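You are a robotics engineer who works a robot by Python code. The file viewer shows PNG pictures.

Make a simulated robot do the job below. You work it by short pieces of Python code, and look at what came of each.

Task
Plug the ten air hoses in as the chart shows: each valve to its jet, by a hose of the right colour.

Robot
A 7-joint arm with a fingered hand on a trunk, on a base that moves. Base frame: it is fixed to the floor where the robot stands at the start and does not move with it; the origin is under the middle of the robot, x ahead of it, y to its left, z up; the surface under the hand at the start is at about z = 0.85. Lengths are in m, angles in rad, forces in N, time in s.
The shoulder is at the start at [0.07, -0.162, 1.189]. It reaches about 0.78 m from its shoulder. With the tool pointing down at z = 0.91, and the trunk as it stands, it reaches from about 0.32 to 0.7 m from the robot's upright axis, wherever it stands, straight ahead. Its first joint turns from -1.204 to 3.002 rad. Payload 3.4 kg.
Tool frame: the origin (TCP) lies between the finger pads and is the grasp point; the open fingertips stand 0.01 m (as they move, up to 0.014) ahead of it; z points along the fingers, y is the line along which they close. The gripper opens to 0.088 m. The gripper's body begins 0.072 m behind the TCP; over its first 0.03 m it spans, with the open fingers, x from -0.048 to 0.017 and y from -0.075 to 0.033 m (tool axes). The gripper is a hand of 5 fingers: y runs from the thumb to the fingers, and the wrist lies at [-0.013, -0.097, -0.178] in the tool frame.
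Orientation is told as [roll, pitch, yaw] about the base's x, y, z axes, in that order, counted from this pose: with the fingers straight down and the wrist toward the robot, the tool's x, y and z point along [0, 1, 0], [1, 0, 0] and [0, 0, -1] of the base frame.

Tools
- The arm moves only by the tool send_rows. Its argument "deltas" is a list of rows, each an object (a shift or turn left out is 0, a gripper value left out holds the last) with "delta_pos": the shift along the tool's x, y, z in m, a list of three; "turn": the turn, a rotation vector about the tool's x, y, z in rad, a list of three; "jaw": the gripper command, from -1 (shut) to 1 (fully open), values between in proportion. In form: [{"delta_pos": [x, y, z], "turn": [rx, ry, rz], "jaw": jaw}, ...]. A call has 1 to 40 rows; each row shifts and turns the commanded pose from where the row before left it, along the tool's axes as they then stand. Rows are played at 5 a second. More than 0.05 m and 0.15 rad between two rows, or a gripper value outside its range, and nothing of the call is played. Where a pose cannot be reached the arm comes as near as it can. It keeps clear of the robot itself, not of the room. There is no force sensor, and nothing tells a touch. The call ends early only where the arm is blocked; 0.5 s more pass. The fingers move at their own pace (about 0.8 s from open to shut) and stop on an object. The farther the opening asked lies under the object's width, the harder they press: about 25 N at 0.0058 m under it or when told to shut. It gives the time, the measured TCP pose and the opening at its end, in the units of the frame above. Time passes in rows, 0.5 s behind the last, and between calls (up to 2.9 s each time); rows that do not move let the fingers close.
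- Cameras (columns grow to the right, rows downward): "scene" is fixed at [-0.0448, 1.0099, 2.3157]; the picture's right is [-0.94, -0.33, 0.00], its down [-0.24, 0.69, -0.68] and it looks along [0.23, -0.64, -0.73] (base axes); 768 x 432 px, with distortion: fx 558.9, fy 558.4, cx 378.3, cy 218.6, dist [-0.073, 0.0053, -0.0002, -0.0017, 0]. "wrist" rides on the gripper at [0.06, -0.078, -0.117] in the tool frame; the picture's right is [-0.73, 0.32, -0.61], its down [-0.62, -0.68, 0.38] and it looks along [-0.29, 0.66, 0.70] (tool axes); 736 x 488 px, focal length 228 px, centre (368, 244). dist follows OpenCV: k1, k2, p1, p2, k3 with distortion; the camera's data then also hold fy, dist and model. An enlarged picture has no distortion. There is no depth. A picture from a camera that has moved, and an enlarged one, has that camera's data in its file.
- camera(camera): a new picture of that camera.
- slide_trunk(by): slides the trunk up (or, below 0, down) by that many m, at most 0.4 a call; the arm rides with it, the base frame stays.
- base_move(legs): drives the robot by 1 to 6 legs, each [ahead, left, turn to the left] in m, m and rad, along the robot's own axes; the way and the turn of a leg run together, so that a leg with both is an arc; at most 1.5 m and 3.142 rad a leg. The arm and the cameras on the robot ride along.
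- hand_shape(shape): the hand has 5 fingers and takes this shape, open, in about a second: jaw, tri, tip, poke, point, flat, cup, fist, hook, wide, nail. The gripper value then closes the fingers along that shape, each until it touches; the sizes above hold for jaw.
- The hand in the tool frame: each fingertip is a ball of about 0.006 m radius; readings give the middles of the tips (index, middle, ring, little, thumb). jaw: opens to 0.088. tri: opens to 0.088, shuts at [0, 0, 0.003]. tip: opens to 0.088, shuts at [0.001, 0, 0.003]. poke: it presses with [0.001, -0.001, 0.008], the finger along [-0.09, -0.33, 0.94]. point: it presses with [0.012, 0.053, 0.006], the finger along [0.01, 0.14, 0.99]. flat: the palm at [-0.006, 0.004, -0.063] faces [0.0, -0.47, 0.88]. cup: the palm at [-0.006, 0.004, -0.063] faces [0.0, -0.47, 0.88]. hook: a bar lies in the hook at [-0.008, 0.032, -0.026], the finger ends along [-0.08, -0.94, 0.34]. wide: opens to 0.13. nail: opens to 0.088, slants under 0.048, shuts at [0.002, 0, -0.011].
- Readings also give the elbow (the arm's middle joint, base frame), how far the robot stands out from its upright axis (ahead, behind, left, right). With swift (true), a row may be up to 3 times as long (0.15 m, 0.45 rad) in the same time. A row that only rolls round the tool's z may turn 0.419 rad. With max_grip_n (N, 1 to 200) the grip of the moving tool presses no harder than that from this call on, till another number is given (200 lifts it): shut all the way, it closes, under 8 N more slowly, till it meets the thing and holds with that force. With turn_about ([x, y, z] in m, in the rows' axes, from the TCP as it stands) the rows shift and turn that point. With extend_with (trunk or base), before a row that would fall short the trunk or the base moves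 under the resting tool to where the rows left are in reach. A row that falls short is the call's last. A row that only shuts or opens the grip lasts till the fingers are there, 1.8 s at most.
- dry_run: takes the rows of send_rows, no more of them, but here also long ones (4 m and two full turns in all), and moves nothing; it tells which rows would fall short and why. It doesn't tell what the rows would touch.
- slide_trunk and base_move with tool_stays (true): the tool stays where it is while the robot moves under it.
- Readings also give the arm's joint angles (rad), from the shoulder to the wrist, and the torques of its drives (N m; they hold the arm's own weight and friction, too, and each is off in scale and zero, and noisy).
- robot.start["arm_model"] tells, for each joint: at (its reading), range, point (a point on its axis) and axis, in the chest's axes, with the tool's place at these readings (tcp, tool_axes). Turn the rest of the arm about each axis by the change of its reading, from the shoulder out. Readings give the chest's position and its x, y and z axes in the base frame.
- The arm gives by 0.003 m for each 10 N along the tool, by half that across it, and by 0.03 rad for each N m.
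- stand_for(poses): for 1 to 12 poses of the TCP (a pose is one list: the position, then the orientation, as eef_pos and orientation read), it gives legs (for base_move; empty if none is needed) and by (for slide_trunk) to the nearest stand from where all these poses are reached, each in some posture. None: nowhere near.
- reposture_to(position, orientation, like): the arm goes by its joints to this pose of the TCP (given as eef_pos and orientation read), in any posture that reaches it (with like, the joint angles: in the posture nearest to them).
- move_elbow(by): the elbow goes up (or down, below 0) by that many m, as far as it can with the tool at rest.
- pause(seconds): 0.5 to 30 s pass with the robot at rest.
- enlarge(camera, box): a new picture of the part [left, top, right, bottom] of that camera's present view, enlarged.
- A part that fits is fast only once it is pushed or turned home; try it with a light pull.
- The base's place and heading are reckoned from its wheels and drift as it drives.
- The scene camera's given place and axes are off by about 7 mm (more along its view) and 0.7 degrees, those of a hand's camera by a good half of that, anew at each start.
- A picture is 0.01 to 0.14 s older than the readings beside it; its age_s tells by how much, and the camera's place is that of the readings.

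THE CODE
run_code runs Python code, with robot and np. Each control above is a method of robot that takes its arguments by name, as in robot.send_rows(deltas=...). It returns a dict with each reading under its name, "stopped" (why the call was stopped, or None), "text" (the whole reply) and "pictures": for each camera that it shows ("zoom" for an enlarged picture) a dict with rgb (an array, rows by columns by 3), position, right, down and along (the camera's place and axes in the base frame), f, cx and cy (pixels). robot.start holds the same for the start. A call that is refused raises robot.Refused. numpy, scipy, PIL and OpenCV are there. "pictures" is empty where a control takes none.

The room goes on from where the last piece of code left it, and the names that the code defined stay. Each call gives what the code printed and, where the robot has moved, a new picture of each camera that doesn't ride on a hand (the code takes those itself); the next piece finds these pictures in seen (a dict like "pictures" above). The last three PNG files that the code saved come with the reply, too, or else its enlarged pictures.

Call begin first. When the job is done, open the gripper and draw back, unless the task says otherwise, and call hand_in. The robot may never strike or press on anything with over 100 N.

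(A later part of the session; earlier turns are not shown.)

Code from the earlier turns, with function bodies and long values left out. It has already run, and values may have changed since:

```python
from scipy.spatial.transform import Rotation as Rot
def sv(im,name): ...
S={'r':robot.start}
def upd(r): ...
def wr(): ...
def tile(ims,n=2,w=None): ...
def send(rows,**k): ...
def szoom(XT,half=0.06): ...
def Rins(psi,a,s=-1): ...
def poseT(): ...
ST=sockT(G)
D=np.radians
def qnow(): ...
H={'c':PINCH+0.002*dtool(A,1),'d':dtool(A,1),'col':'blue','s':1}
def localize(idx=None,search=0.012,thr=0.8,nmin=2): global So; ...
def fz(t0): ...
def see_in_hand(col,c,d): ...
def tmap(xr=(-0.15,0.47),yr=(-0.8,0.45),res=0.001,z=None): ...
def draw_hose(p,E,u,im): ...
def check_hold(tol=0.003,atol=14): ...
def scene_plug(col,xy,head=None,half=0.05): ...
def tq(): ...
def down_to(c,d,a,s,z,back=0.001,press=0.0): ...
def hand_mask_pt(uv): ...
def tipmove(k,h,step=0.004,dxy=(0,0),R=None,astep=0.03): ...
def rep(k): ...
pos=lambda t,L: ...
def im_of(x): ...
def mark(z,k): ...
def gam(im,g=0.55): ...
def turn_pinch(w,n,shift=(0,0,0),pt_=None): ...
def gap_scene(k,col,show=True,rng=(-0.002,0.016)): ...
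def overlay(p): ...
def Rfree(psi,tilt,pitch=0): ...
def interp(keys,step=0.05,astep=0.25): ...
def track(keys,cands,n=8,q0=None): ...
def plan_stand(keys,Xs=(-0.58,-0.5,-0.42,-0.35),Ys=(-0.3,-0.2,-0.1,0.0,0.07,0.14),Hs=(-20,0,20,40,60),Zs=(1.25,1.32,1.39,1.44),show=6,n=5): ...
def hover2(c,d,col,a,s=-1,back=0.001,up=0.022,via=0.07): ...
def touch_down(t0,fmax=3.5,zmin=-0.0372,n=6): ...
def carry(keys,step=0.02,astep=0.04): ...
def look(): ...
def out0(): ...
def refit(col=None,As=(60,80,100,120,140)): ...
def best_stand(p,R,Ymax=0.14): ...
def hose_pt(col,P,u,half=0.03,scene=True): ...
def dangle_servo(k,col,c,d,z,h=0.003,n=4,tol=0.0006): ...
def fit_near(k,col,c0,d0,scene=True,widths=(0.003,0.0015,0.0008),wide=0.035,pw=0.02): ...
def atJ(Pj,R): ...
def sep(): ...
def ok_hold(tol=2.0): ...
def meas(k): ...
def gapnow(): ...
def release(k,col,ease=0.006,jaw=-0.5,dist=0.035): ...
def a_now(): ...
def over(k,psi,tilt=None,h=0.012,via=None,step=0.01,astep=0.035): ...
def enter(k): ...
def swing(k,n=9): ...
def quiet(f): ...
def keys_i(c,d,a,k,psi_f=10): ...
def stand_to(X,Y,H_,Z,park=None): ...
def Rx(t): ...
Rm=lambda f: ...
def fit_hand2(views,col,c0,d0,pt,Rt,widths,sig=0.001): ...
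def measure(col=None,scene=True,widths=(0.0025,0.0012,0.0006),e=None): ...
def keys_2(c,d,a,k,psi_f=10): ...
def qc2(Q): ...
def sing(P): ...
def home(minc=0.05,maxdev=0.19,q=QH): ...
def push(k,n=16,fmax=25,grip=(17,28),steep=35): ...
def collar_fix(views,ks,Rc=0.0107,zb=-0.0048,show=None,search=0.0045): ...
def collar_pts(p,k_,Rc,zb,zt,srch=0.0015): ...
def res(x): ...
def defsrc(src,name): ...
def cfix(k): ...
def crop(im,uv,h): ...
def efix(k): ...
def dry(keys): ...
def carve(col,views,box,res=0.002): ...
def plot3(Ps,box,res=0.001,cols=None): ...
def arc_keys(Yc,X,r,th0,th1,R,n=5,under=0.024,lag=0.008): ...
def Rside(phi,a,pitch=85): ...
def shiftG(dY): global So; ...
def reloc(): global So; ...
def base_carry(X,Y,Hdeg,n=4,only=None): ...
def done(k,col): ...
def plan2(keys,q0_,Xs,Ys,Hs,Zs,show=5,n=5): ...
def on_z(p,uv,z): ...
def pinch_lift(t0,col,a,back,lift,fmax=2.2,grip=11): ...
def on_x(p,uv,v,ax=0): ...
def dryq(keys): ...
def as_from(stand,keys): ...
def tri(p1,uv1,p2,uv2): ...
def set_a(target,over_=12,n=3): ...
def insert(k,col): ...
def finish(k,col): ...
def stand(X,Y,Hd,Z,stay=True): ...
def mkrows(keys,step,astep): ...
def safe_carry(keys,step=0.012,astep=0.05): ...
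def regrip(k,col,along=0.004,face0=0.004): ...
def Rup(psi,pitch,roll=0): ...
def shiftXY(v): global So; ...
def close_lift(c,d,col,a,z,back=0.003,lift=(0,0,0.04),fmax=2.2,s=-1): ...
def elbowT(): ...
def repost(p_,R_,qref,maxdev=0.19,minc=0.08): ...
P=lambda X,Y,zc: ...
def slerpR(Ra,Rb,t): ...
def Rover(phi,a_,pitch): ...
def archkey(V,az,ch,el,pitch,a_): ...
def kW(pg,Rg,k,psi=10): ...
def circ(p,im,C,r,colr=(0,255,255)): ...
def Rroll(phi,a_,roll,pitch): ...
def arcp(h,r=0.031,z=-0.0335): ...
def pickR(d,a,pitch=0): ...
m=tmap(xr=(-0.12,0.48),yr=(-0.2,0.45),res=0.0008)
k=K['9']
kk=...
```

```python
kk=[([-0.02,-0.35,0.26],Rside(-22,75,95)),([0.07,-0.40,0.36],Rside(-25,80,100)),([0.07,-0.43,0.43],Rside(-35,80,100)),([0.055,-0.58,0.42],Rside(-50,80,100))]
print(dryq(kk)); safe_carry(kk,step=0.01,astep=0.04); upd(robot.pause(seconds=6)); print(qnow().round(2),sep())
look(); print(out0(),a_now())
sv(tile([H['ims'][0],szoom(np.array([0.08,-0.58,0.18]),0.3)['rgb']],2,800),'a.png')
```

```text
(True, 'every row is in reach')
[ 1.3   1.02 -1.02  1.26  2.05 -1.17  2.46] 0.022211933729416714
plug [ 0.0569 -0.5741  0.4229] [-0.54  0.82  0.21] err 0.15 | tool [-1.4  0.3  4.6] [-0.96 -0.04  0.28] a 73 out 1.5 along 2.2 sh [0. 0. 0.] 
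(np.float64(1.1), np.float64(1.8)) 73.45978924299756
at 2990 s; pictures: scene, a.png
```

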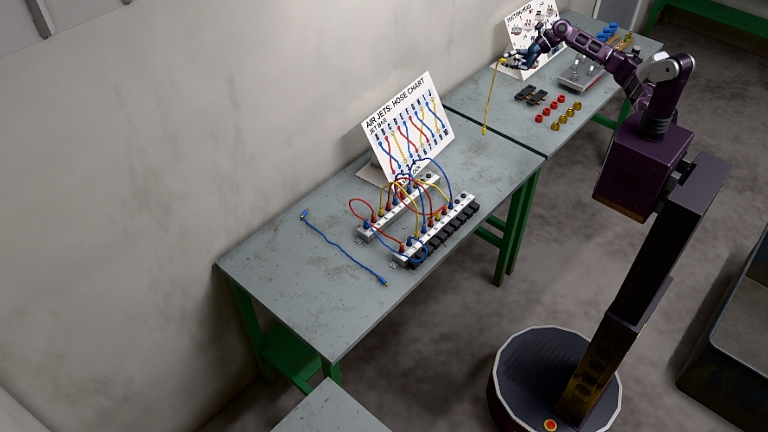

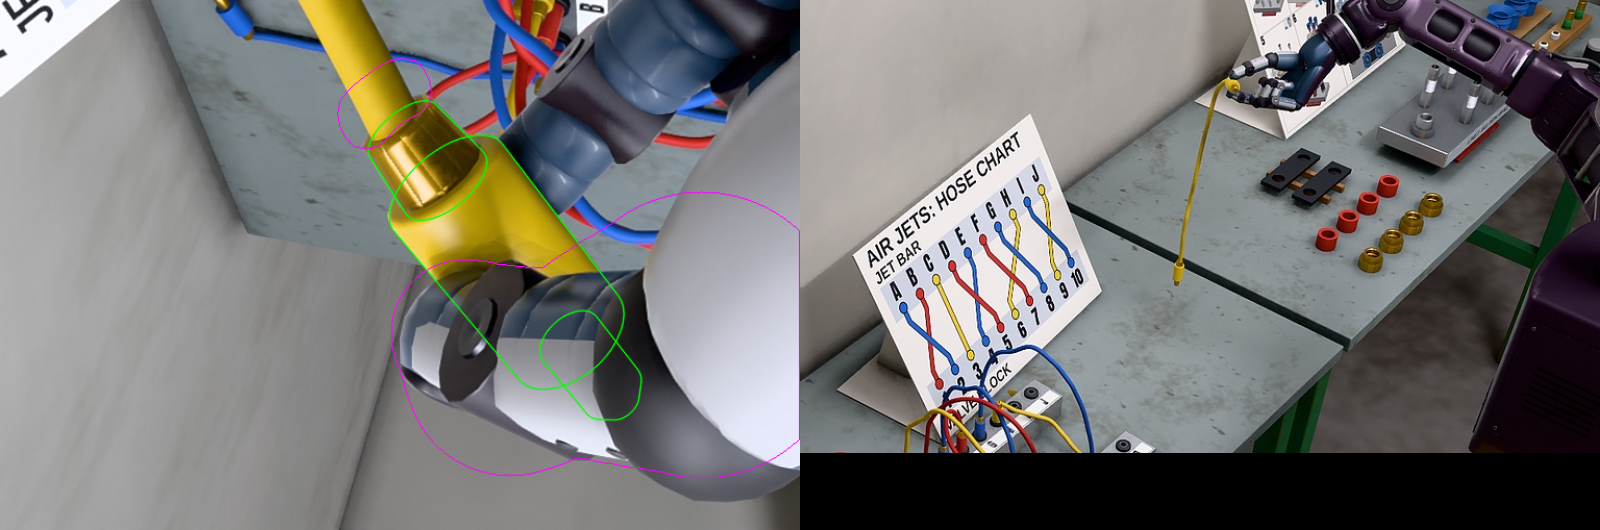

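```python
kk=[([0.06,-0.585,0.37],Rside(-55,73,100)),([0.052,-0.555,0.335],Rside(-55,70,100)),([0.035,-0.49,0.28],Rside(-55,66,98)),([0.015,-0.41,0.20],Rside(-55,60,92)),([0.0,-0.33,0.125],Rside(-53,57,82))]
print(dryq(kk)); safe_carry(kk,step=0.01,astep=0.04); print(qnow().round(2),elbowT())
look(); print(out0(),a_now())
sv(tile([H['ims'][0],wr()['rgb'],szoom(np.array([0.07,-0.48,0.05]),0.2)['rgb']],2,800),'a.png')
```

```text
(True, 'every row is in reach')
[ 0.86  0.57 -1.3   1.3   1.6  -0.55  2.22] [-0.279 -0.623  0.322]
plug [ 0.0043 -0.3235  0.1262] [-0.77  0.63 -0.12] err 0.11 | tool [-1.7 -0.4  4.3] [-0.94 -0.02  0.33] a 71 out 1.1 along 2.5 sh [0. 0. 0.] 
(np.float64(1.5), np.float64(2.9)) 70.71726677811552
at 3005 s; pictures: scene, a.png
```

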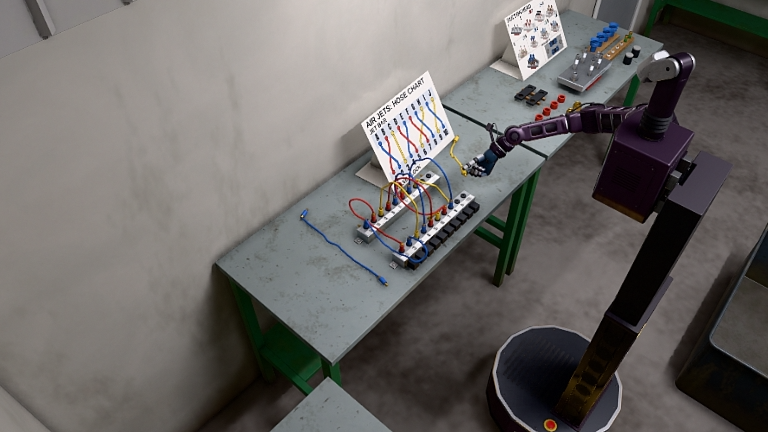

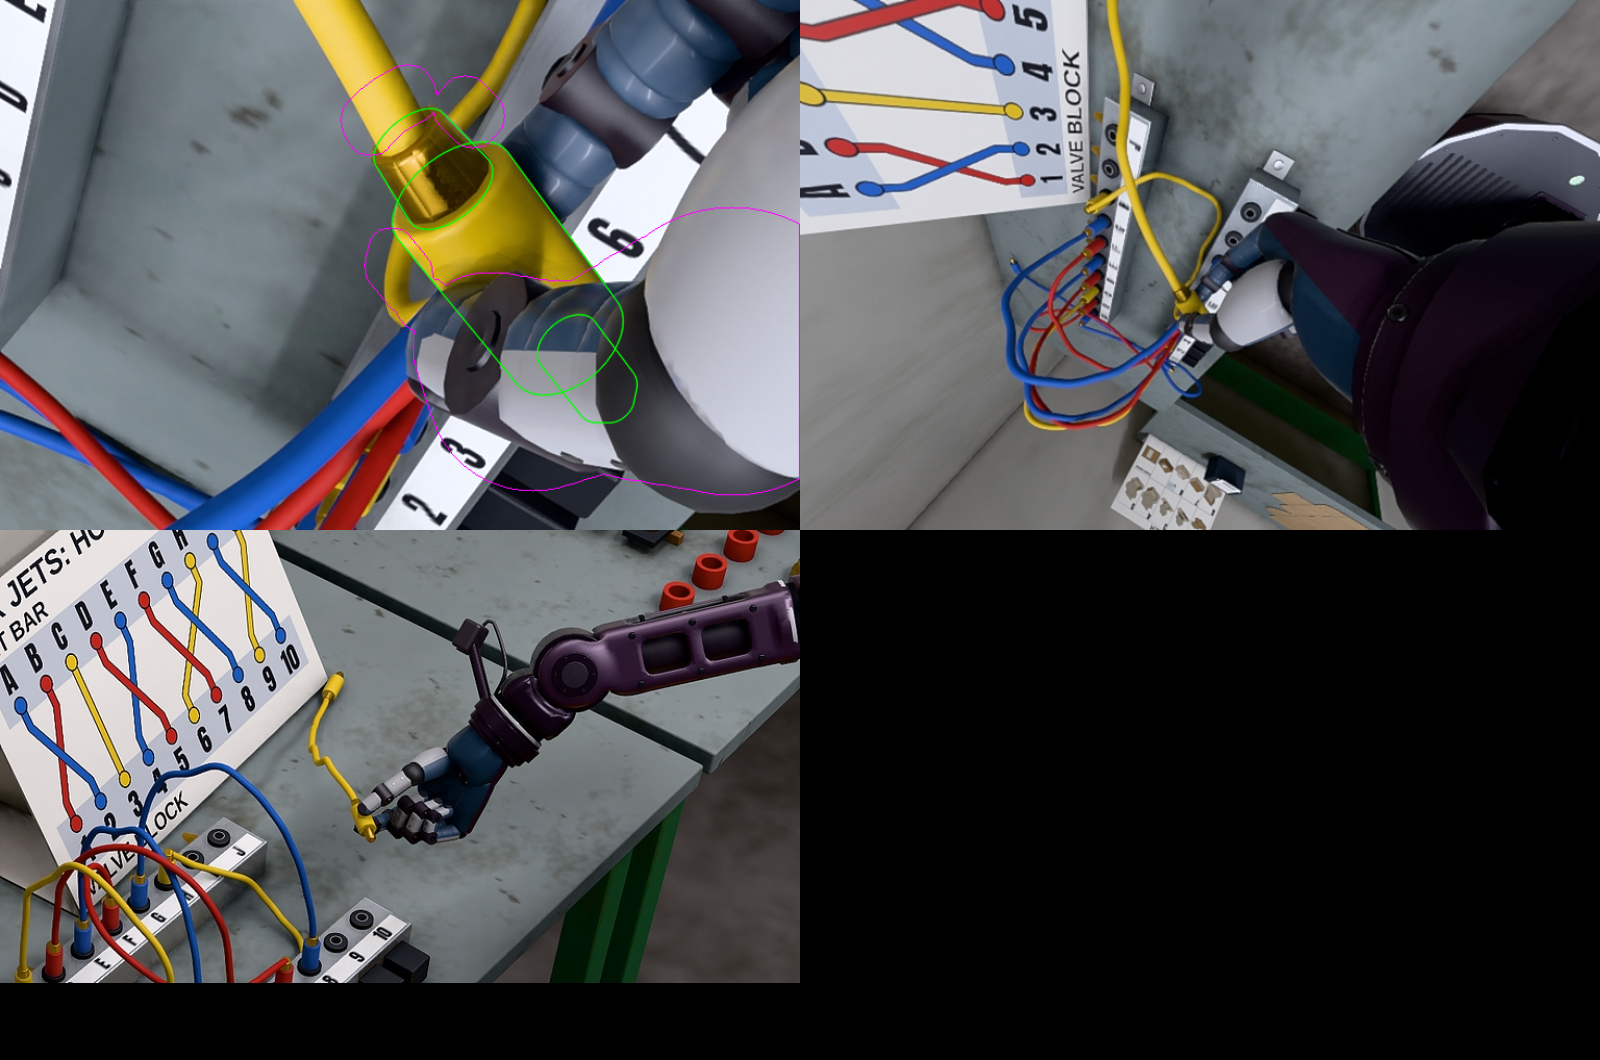

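```python
kk=[([-0.005,-0.325,0.115],Rside(-30,57,78))]
print(dryq(kk)); safe_carry(kk,step=0.008,astep=0.03); print(qnow().round(2))
look(); print(out0(),a_now())
sv(tile([H['ims'][0],wr()['rgb'],szoom(np.array([0.07,-0.48,0.05]),0.2)['rgb']],2,800),'a.png')
```

```text
(True, 'every row is in reach')
[ 0.89  0.41 -1.16  0.9   1.88 -0.96  1.48]
plug [-0.0036 -0.3225  0.1147] [-0.87  0.47 -0.18] err 0.17 | tool [-0.8 -0.7  4.1] [-0.86 -0.02  0.52] a 59 out 0.8 along 1.8 sh [0. 0. 0.] 
(np.float64(1.4), np.float64(2.7)) 58.866609916954374
at 3010 s; pictures: scene, a.png
```

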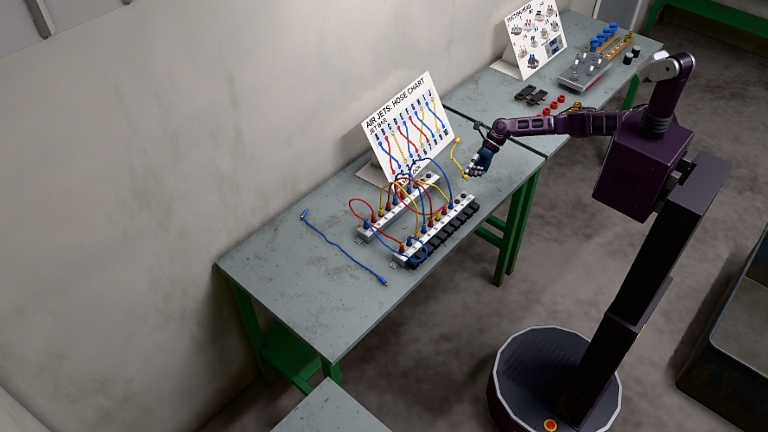

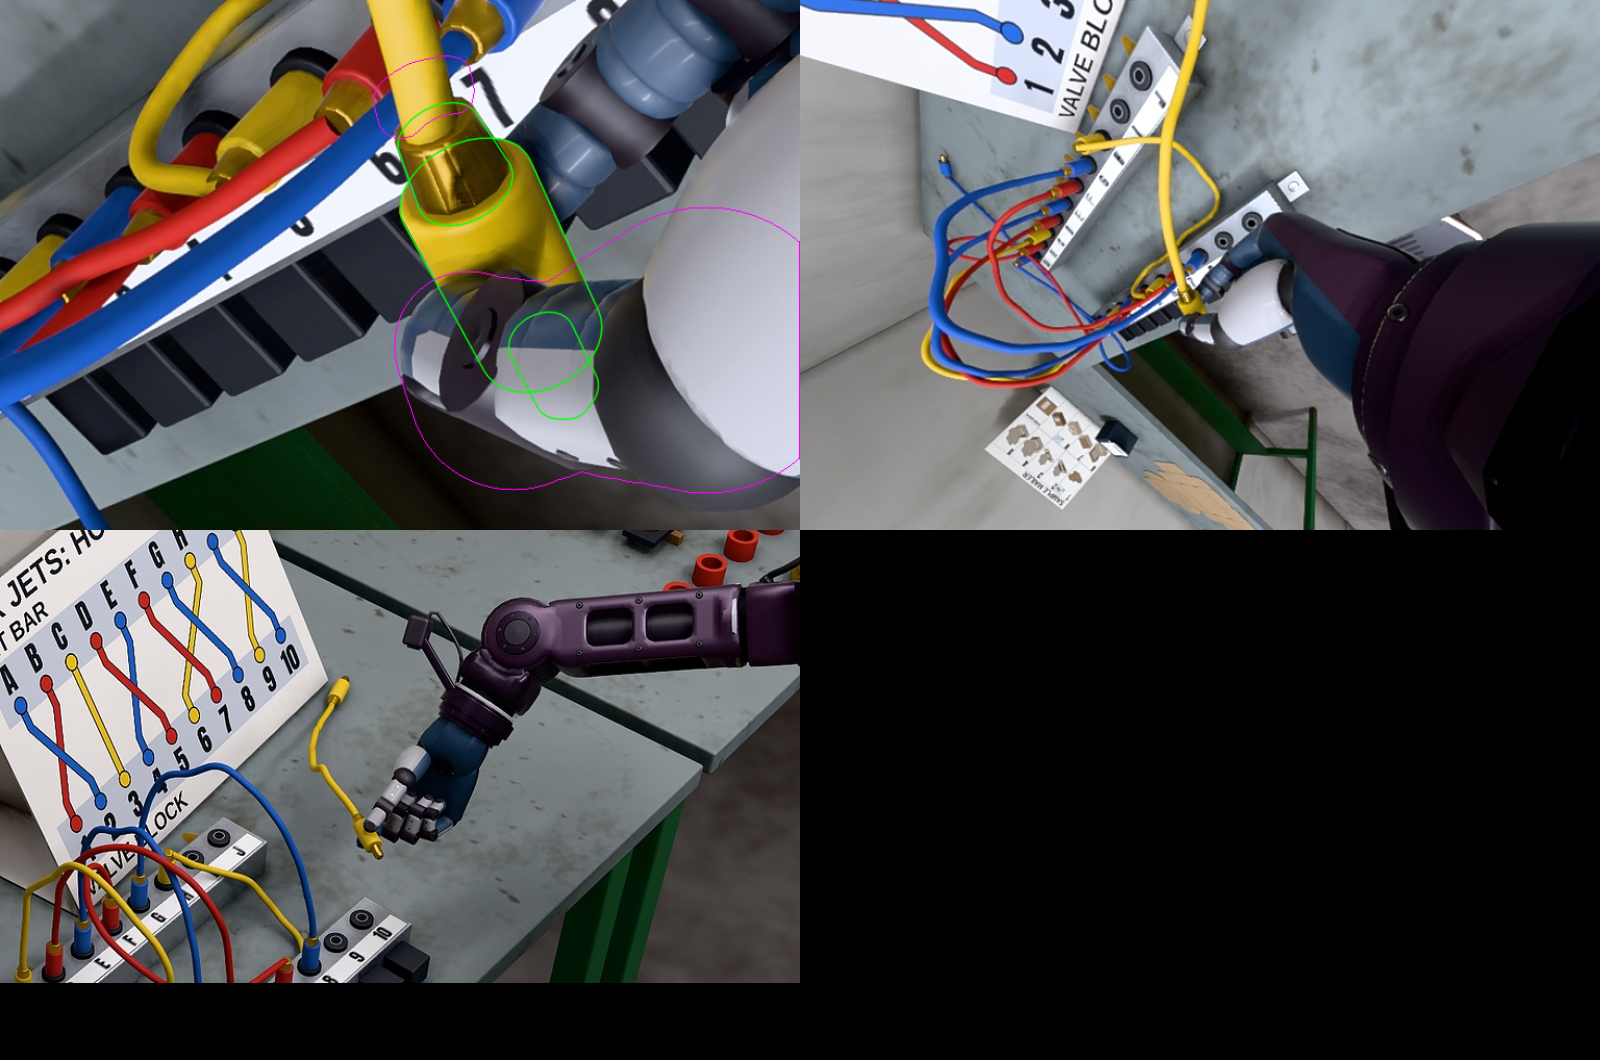

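```python
phi=-40
safe_carry([([-0.003,-0.32,0.11],Rside(phi,57,75))],step=0.008,astep=0.03)
send([{'jaw':-1}],max_grip_n=19); quiet(look); a0=a_now(); print(a0,out0())
for pitch,pos in ((60,(0,-0.315,0.09)),(45,(0.003,-0.312,0.07)),(33,(0.003,-0.308,0.056)),(22,(0.003,-0.306,0.048))):
    safe_carry([(pos,Rside(phi,54,pitch))],step=0.006,astep=0.035); quiet(look); a1=a_now(); print(pitch,phi,'a %.1f'%a1,out0(),qnow().round(2))
    if abs(a1-a0)>9: break
    phi+=float(np.clip((a1-a0)*1.5,-8,8)) if abs(a1-a0)>2 else 0; a0=a1
sv(tile([H['ims'][0],wr()['rgb'],szoom(np.array([0.07,-0.44,0.05]),0.18)['rgb']],2,800),'a.png')
```

```text
51.42982790216838 (np.float64(0.9), np.float64(2.3))
60 -40 a 49.2 (np.float64(1.2), np.float64(2.6)) [ 0.92  0.48 -1.41  1.19  1.41 -0.56  1.98]
45 -43.29321231061522 a 49.1 (np.float64(1.2), np.float64(2.9)) [ 0.83  0.45 -1.39  1.27  0.72 -0.55  2.43]
33 -43.29321231061522 a 47.5 (np.float64(1.1), np.float64(3.1)) [ 0.75  0.41 -1.34  1.3   0.3  -0.64  2.61]
22 -43.29321231061522 a 40.1 (np.float64(0.2), np.float64(3.1)) [ 0.66  0.35 -1.26  1.28  0.   -0.7   2.62]
at 3025 s; pictures: scene, a.png
```

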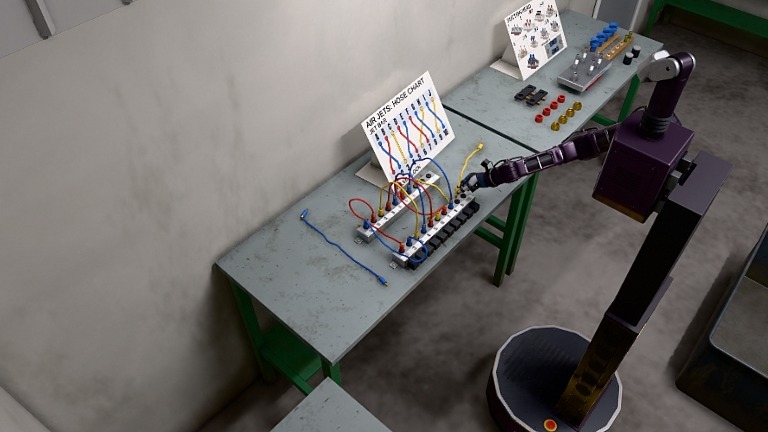

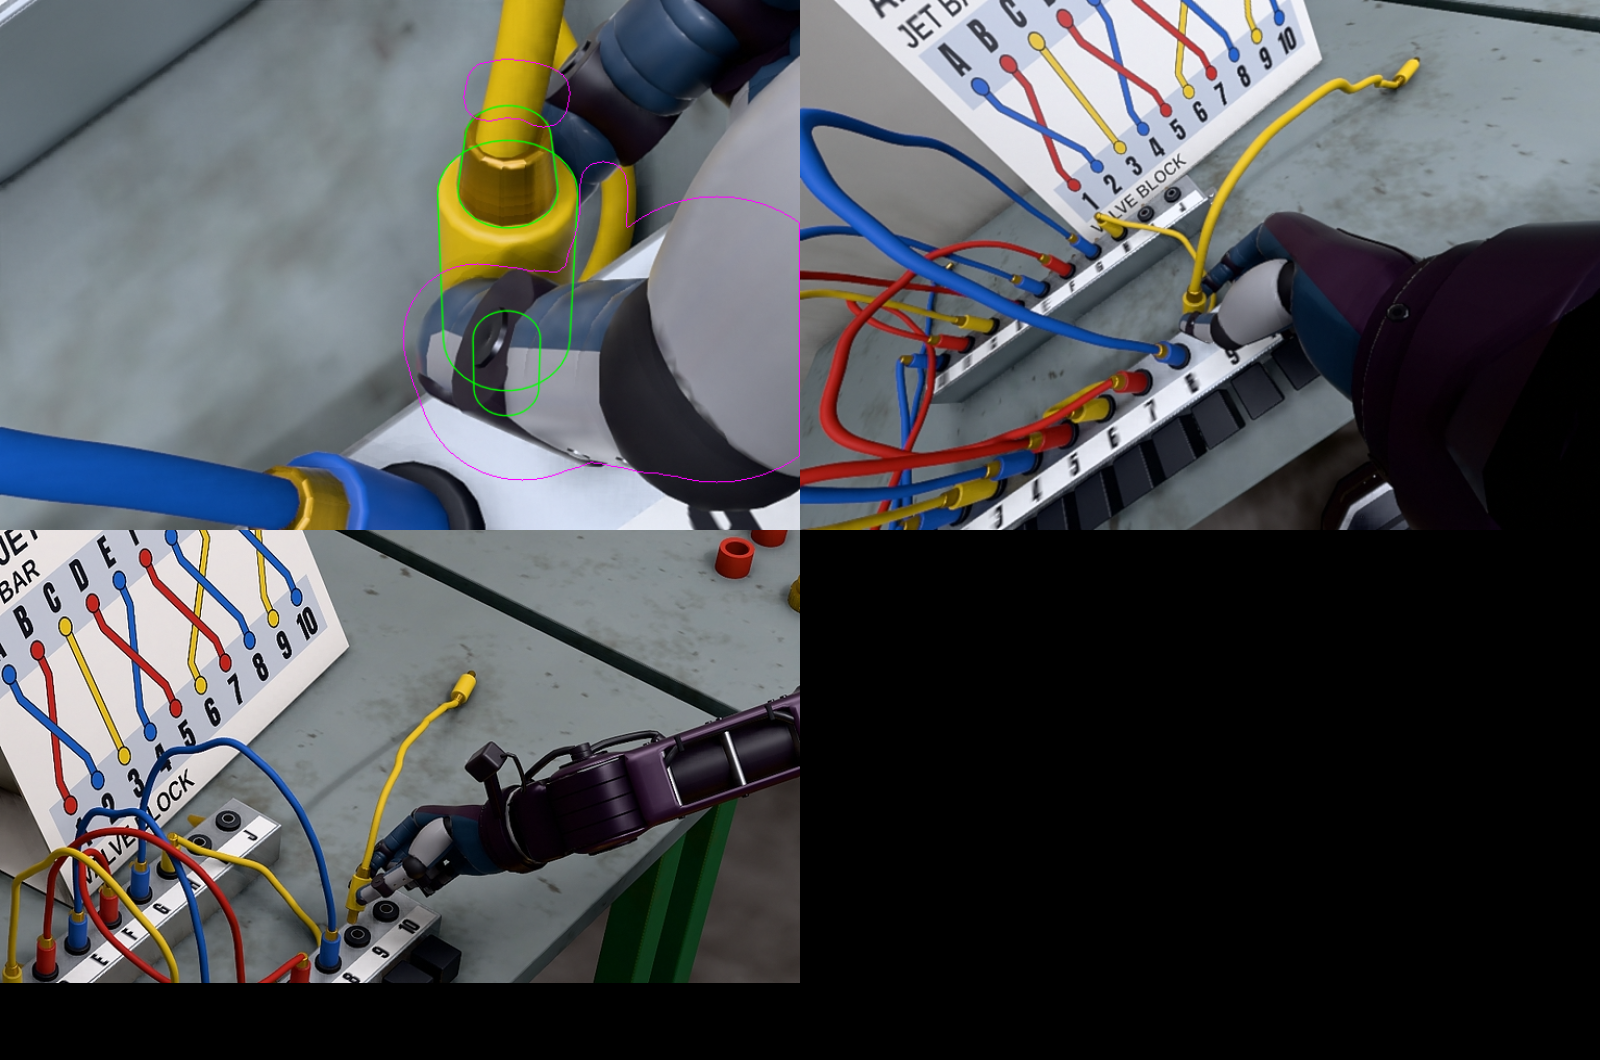

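```python
safe_carry([((0.002,-0.306,0.048),Rside(-58,42,22))],step=0.006,astep=0.035); quiet(look); print('a %.1f'%a_now(),out0(),qnow().round(2))
safe_carry([((0.001,-0.304,0.043),Rside(-59,40,10))],step=0.006,astep=0.035); quiet(look); print('a %.1f'%a_now(),out0(),qnow().round(2))
tp=meas(k); print(out0(),a_now())
sv(tile(H['ims']+[wr()['rgb'],szoom(np.array([0.07,-0.44,0.05]),0.18)['rgb']],2,800),'a.png')
```

```text
a 38.0 (np.float64(0.7), np.float64(2.4)) [ 0.7   0.26 -1.24  1.28  0.11 -1.04  2.59]
a 37.3 (np.float64(0.7), np.float64(2.7)) [ 0.7   0.17 -1.3   1.2  -0.07 -1.18  2.6 ]
plug [ 0.0043 -0.3018  0.0362] [-0.15  0.27 -0.95] err 0.18 | tool [-1.7  0.4  6.2] [-0.63 -0.14  0.77] a 39 out 0.8 along 4.0 sh [-0.2 -0.2  0.1] e
   tip ball [ 1.1  5.8 15.8] tilt 17.7 gap 23.9 tips [[0.1, 11.4, 2.4], [0.1, -11.1, 1.8]]
(np.float64(0.7), np.float64(3.5)) 39.27058494520738
at 3030 s; pictures: scene, a.png
```

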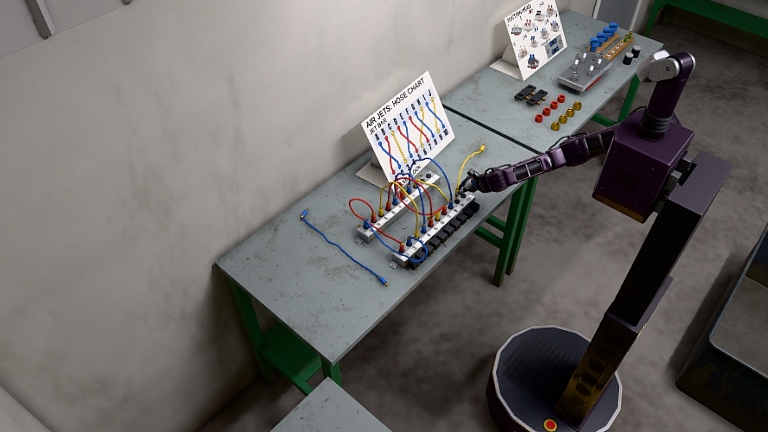

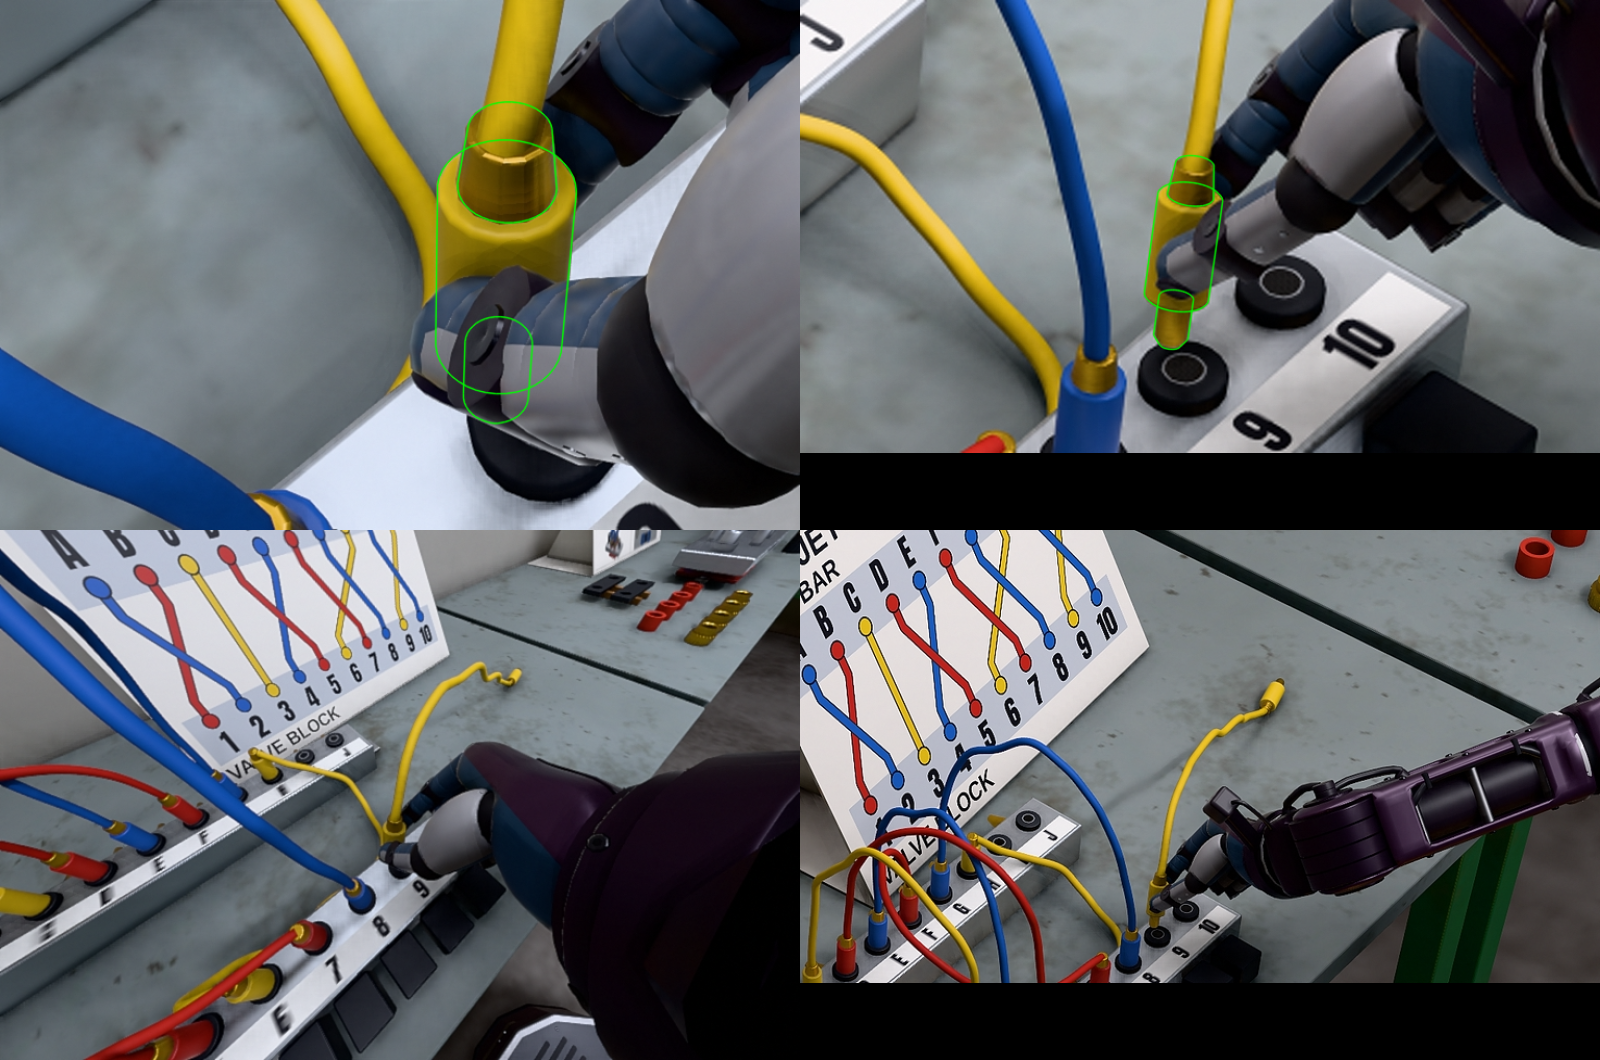

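```python
print(dryq([(ST[k]+[0,0,0.022],Rside(-56,40,-6))]))
tipmove(k,0.009,R=Rside(-59,39,6),step=0.003); tp=meas(k); print(out0(),a_now())
tp=enter(k); print(out0(),a_now(),qnow().round(2))
sv(tile(H['ims'],2,800),'a.png')
```

```text
(True, 'every row is in reach')
plug [ 0.0036 -0.306   0.0315] [-0.15  0.22 -0.96] err 0.17 | tool [-1.2  0.1  6.1] [-0.63 -0.16  0.76] a 40 out 1.2 along 3.6 sh [-0.2 -0.2  0.1] e
   tip ball [ 0.4  0.7 10.7] tilt 15.6 gap 18.9 tips [[0.1, 11.4, 2.4], [1.8, -10.6, 2.1]]
(np.float64(1.1), np.float64(3.4)) 39.912991407721755
plug [ 0.0031 -0.307   0.0278] [-0.15  0.22 -0.96] err 0.15 | tool [-1.2  0.2  6.2] [-0.64 -0.16  0.75] a 40 out 1.2 along 3.8 sh [-0.4 -0.4  0.2] e
   tip ball [-0.2 -0.3  7.1] tilt 15.6 gap 15.3 tips [[0.1, 11.4, 2.4], [1.7, -11.2, 2.6]]
plug [ 0.0028 -0.3071  0.0223] [-0.09  0.18 -0.98] err 0.21 | tool [-1.1  0.8  5.4] [-0.62 -0.09  0.78] a 38 out 0.7 along 3.0 sh [-0.2 -0.4  0.1] e
   tip ball [ 0.9 -1.3  1.2] tilt 11.6 gap 9.5 tips [[0.1, 11.4, 2.4], [0.0, -9.6, 1.8]]
fz 3.2
(np.float64(0.5), np.float64(1.8)) 38.28424801878807 [ 0.69  0.14 -1.32  1.13 -0.14 -1.17  2.62]
at 3034 s; pictures: scene, a.png
```

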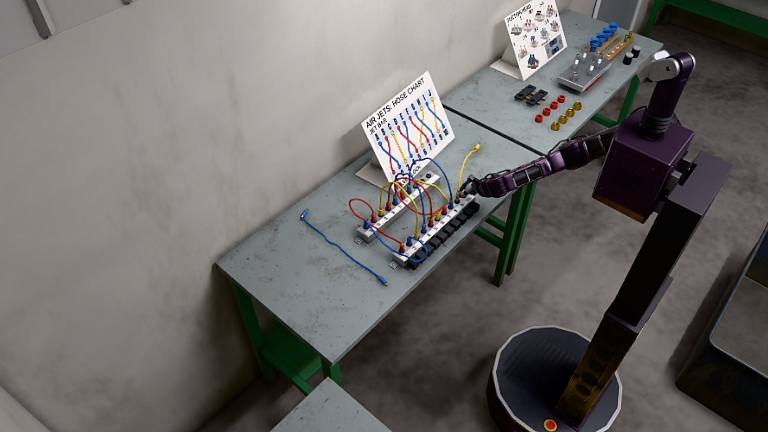

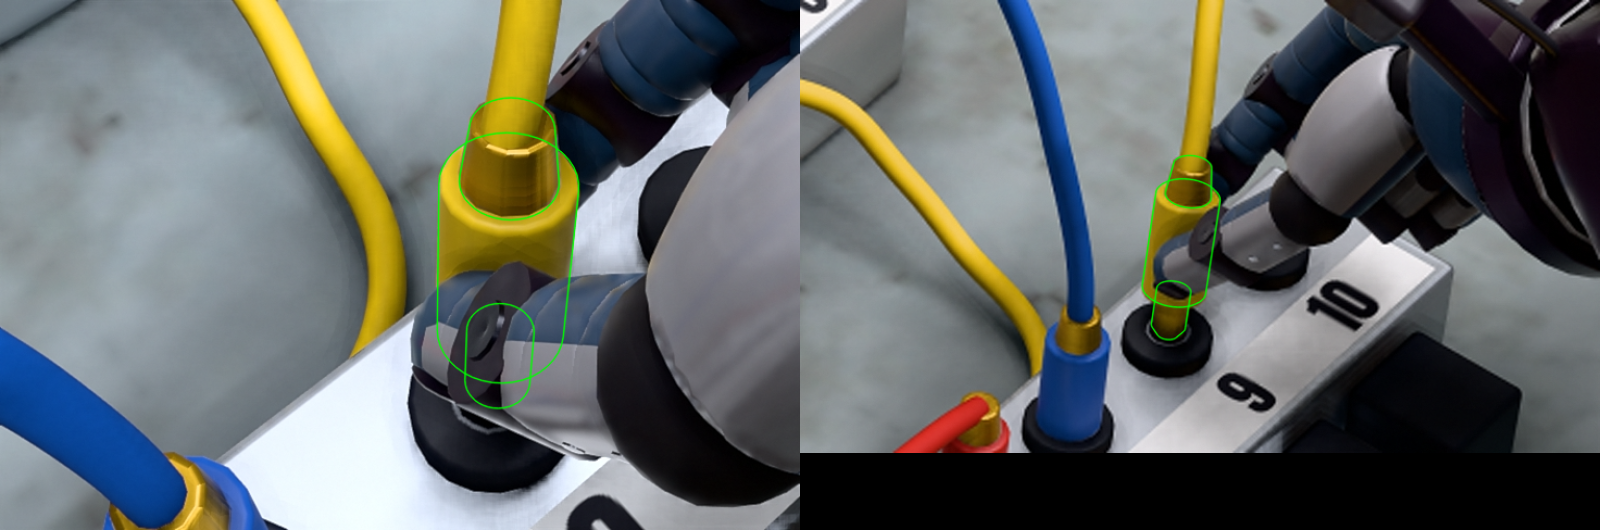

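```python
pt,Rt=poseT(); R1=Rside(-58,39,-1); ball=H['c']+0.0215*H['d']
turn_pinch(Rot.from_matrix(R1@Rt.T).as_rotvec(),4,shift=(0,0,-0.0005),pt_=ball); meas(k); print('fz %.1f'%fz(S['t0']))
swing(k); print(gapnow())
ok=False
if np.degrees(np.arccos(-H['dw'][2]))<7 and gapnow()<0.0102: ok=push(k,grip=(19,26),steep=40)
print(ok,qnow().round(2)); sv(tile(H['ims'],2,800),'a.png')
```

```text
plug [ 0.0012 -0.3037  0.0225] [ 0.03 -0.02 -1.  ] err 0.28 | tool [-0.8  1.   4.8] [-0.62  0.01  0.79] a 38 out 0.6 along 2.5 sh [-0.5 -0.4 -0. ] e
   tip ball [ 1.9 -2.2  1. ] tilt 2.1 gap 9.5 tips [[0.8, 11.3, 3.3], [0.0, -9.6, 1.8]]
fz 0.9
0.009543978078669
   gap 9.0 top [ 1.2 -1.6] [ 0.083 -0.072] out 0.4 along 2.2 fz 3.3 tcp z 0.0270 hand 39 err 0.36
   gap 9.2 top [ 1.  -1.9] [ 0.047 -0.035] out 0.5 along 0.9 fz 4.3 tcp z 0.0243 hand 39 err 0.28
   gap 9.0 top [ 0.9 -1.3] [ 0.079 -0.102] out 0.5 along 0.1 fz 5.8 tcp z 0.0223 hand 39 err 0.26
   gap 8.6 top [ 1.  -1.8] [ 0.086 -0.096] out 0.6 along -0.3 fz 9.6 tcp z 0.0233 hand 39 err 0.26
   gap 8.3 top [ 0.7 -1.4] [ 0.094 -0.104] out 0.6 along -0.5 fz 9.6 tcp z 0.0228 hand 39 err 0.25
   gap 7.7 top [ 1.2 -1. ] [ 0.081 -0.121] out 0.5 along -0.7 fz 10.0 tcp z 0.0208 hand 39 err 0.25
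   gap 7.6 top [ 1.4 -1. ] [ 0.076 -0.121] out 0.4 along -0.6 fz 12.0 tcp z 0.0206 hand 39 err 0.25
   gap 6.6 top [ 0.3 -0.6] [ 0.109 -0.121] out 0.2 along -1.1 fz 14.3 tcp z 0.0190 hand 39 err 0.30
   gap 2.2 top [-0.3  0.4] [ 0.168 -0.132] out 0.1 along 0.3 fz 10.4 tcp z 0.0166 hand 40 err 0.32
   gap -0.3 top [0.3 0.1] [ 0.014 -0.002] out 1.9 along 1.1 fz 8.9 tcp z 0.0148 hand 39 err 0.28
True [ 0.68  0.08 -1.41  1.01 -0.25 -1.17  2.68]
at 3049 s; pictures: scene, a.png
```

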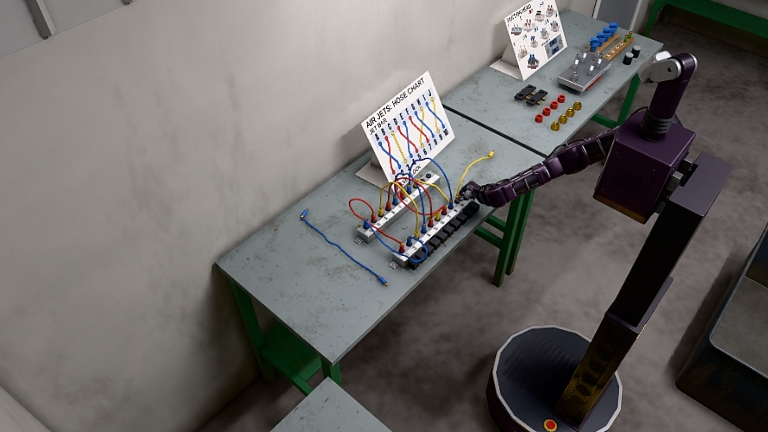

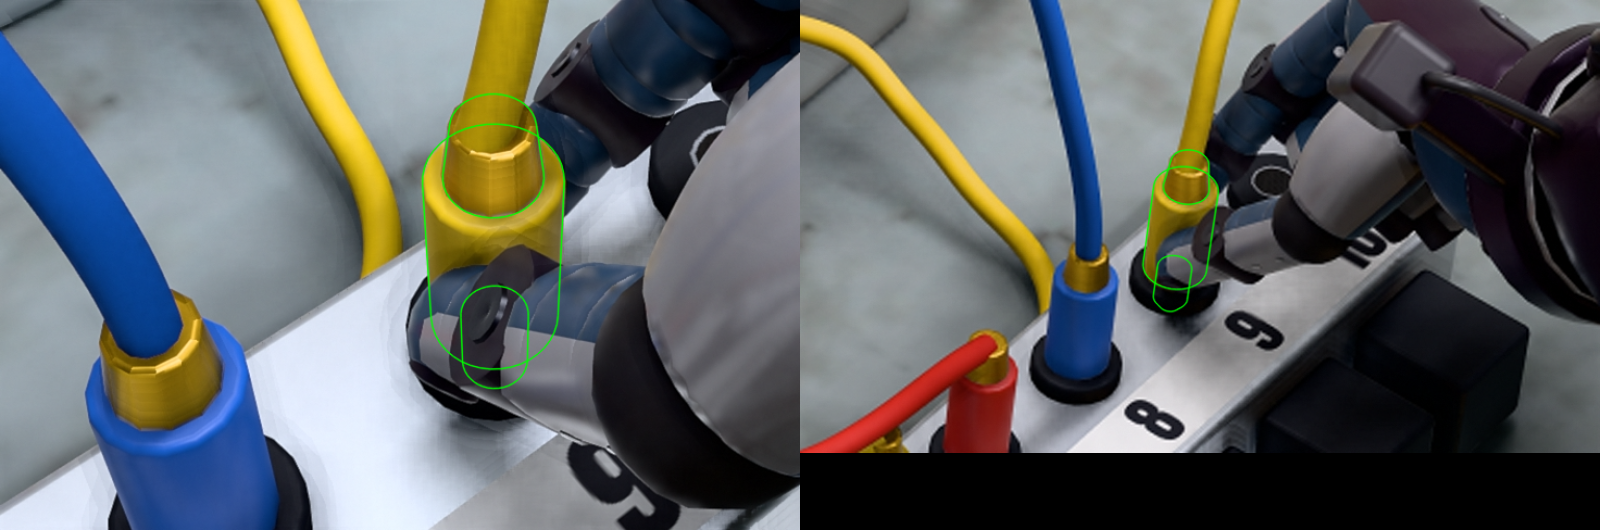

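```python
g=finish(k,'yellow'); print(g)
```

```text
fz -2.0
9 gap -0.9 mm tilt [ 1.2 -0.7] xy [ 0.7 -0.6] fit 0.29
9 collar gap -2.0 score 1.00 dx 0
(np.float64(-0.000877142175734866), np.float64(-0.002))
at 3054 s; pictures: scene, a.png
```

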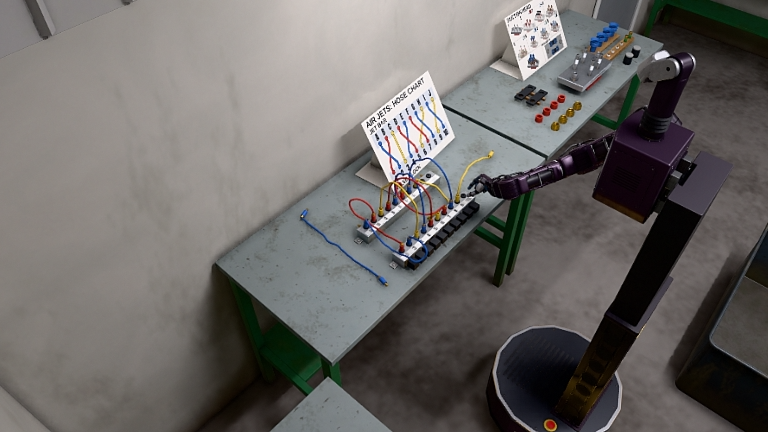

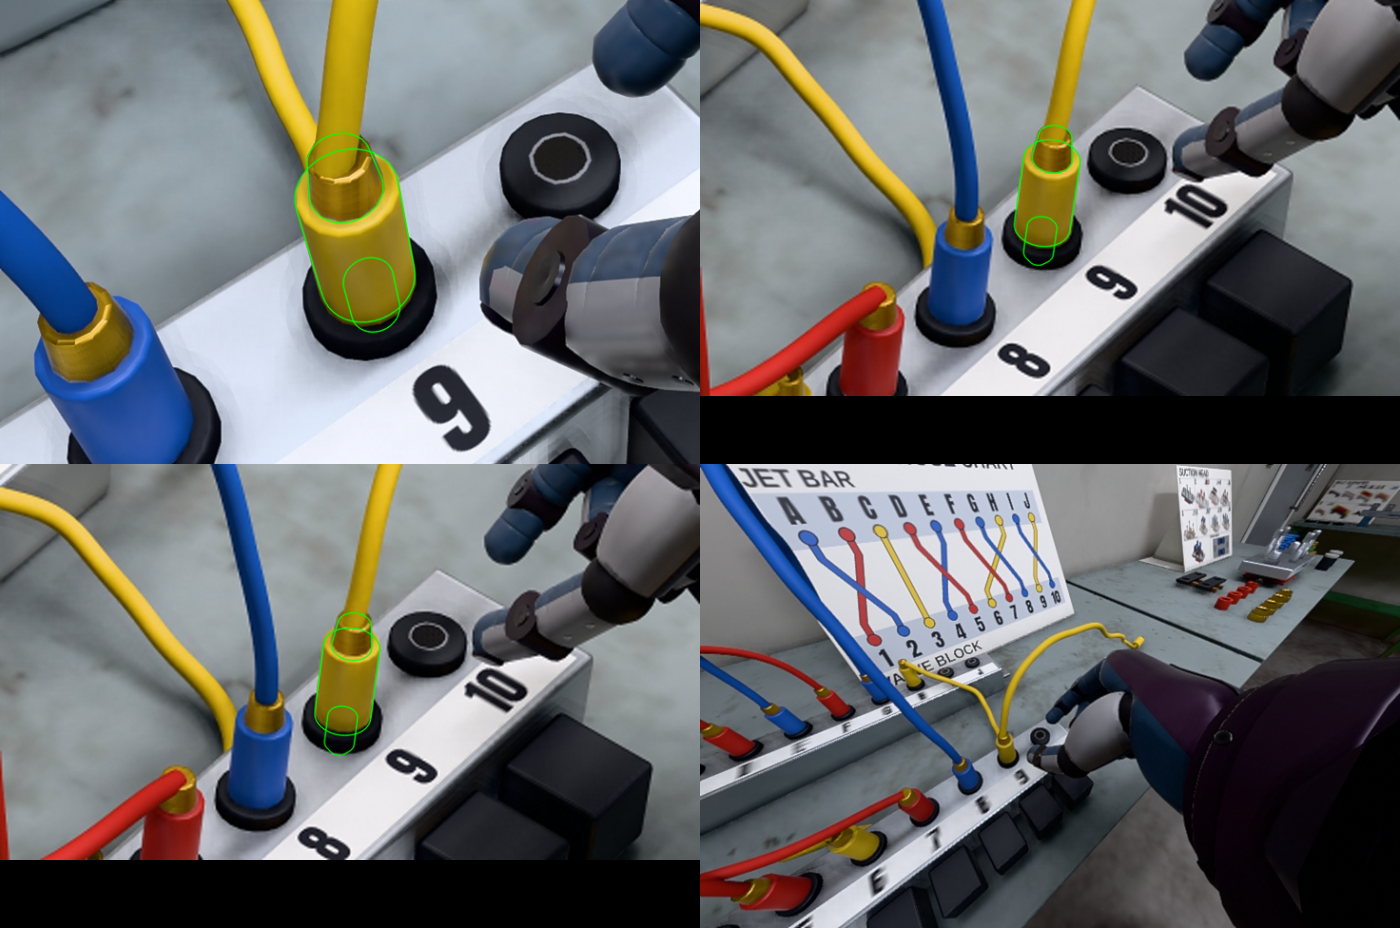

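```python
done(k,'yellow')
pt,Rt=poseT()
safe_carry([([-0.075,-0.35,0.10],Rins(D(-50),D(35))),([-0.09,-0.45,0.20],Rins(D(-20),D(20)))],step=0.015,astep=0.05); print(qnow().round(2),elbowT())
m=tmap(xr=(-0.12,0.30),yr=(-0.78,-0.2),res=0.0007); sv(m,'m.png')
sv(tile([wr()['rgb'],szoom(np.array([0.04,-0.48,0.03]),0.16)['rgb']],2,800),'a.png')
```

```text
Traceback (most recent call last):
  File "code497", line 3, in <module>
    safe_carry([([-0.075,-0.35,0.10],Rins(D(-50),D(35))),([-0.09,-0.45,0.20],Rins(D(-20),D(20)))],step=0.015,astep=0.05); print(qnow().round(2),elbowT())
    ~~~~~~~~~~^^^^^^^^^^^^^^^^^^^^^^^^^^^^^^^^^^^^^^^^^^^^^^^^^^^^^^^^^^^^^^^^^^^^^^^^^^^^^^^^^^^^^^^^^^^^^^^^^^^^^^^^^^
  File "code268", line 10, in safe_carry
    if 'every row is in reach' not in t: raise RuntimeError('part %d: '%(i//40)+t[:250])
                                         ^^^^^^^^^^^^^^^^^^^^^^^^^^^^^^^^^^^^^^^^^^^^^^^
RuntimeError: part 0: would fall short: row 14, 15, 16, 17 (row 14: the arm would meet the robot's body; short by 0.012 m and 0.052 rad; another posture of the arm reaches the last pose; with extend_with the robot looks for a place from which the rows are in reach)
finger
at 3054 s; pictures: scene
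```

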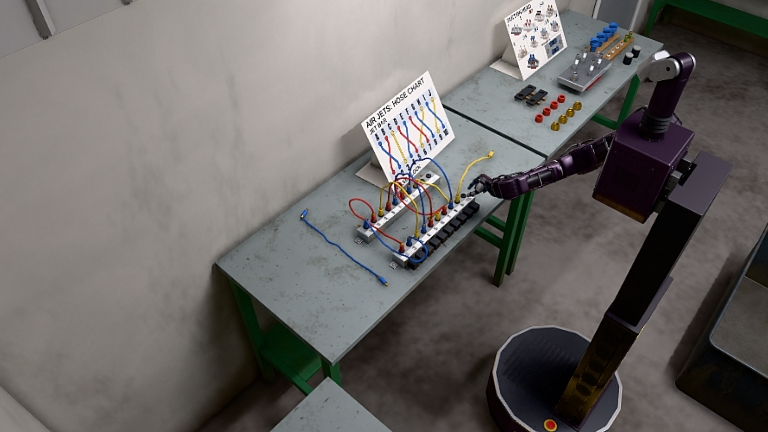

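```python
for kk in ([([-0.06,-0.345,0.10],Rins(D(-45),D(40))),([-0.05,-0.40,0.19],Rins(D(-20),D(35))),([0.02,-0.55,0.2],Rins(D(0),D(15)))],
           [([-0.055,-0.345,0.10],Rins(D(-45),D(40))),([-0.04,-0.42,0.18],Rins(D(-10),D(40))),([0.03,-0.56,0.19],Rins(D(0),D(20)))]):
    ok=dryq(kk); print(ok)
    if ok[0]: break
safe_carry(kk,step=0.015,astep=0.05); print(qnow().round(2),elbowT())
m=tmap(xr=(-0.12,0.30),yr=(-0.78,-0.2),res=0.0007); sv(m,'m.png')
sv(tile([wr()['rgb'],szoom(np.array([0.04,-0.48,0.03]),0.16)['rgb']],2,800),'a.png')
```

```text
(True, 'every row is in reach')
[ 1.13  0.95 -1.34  1.51  1.12 -0.76  0.74] [-0.304 -0.712  0.413]
at 3061 s; pictures: scene, m.png, a.png
```

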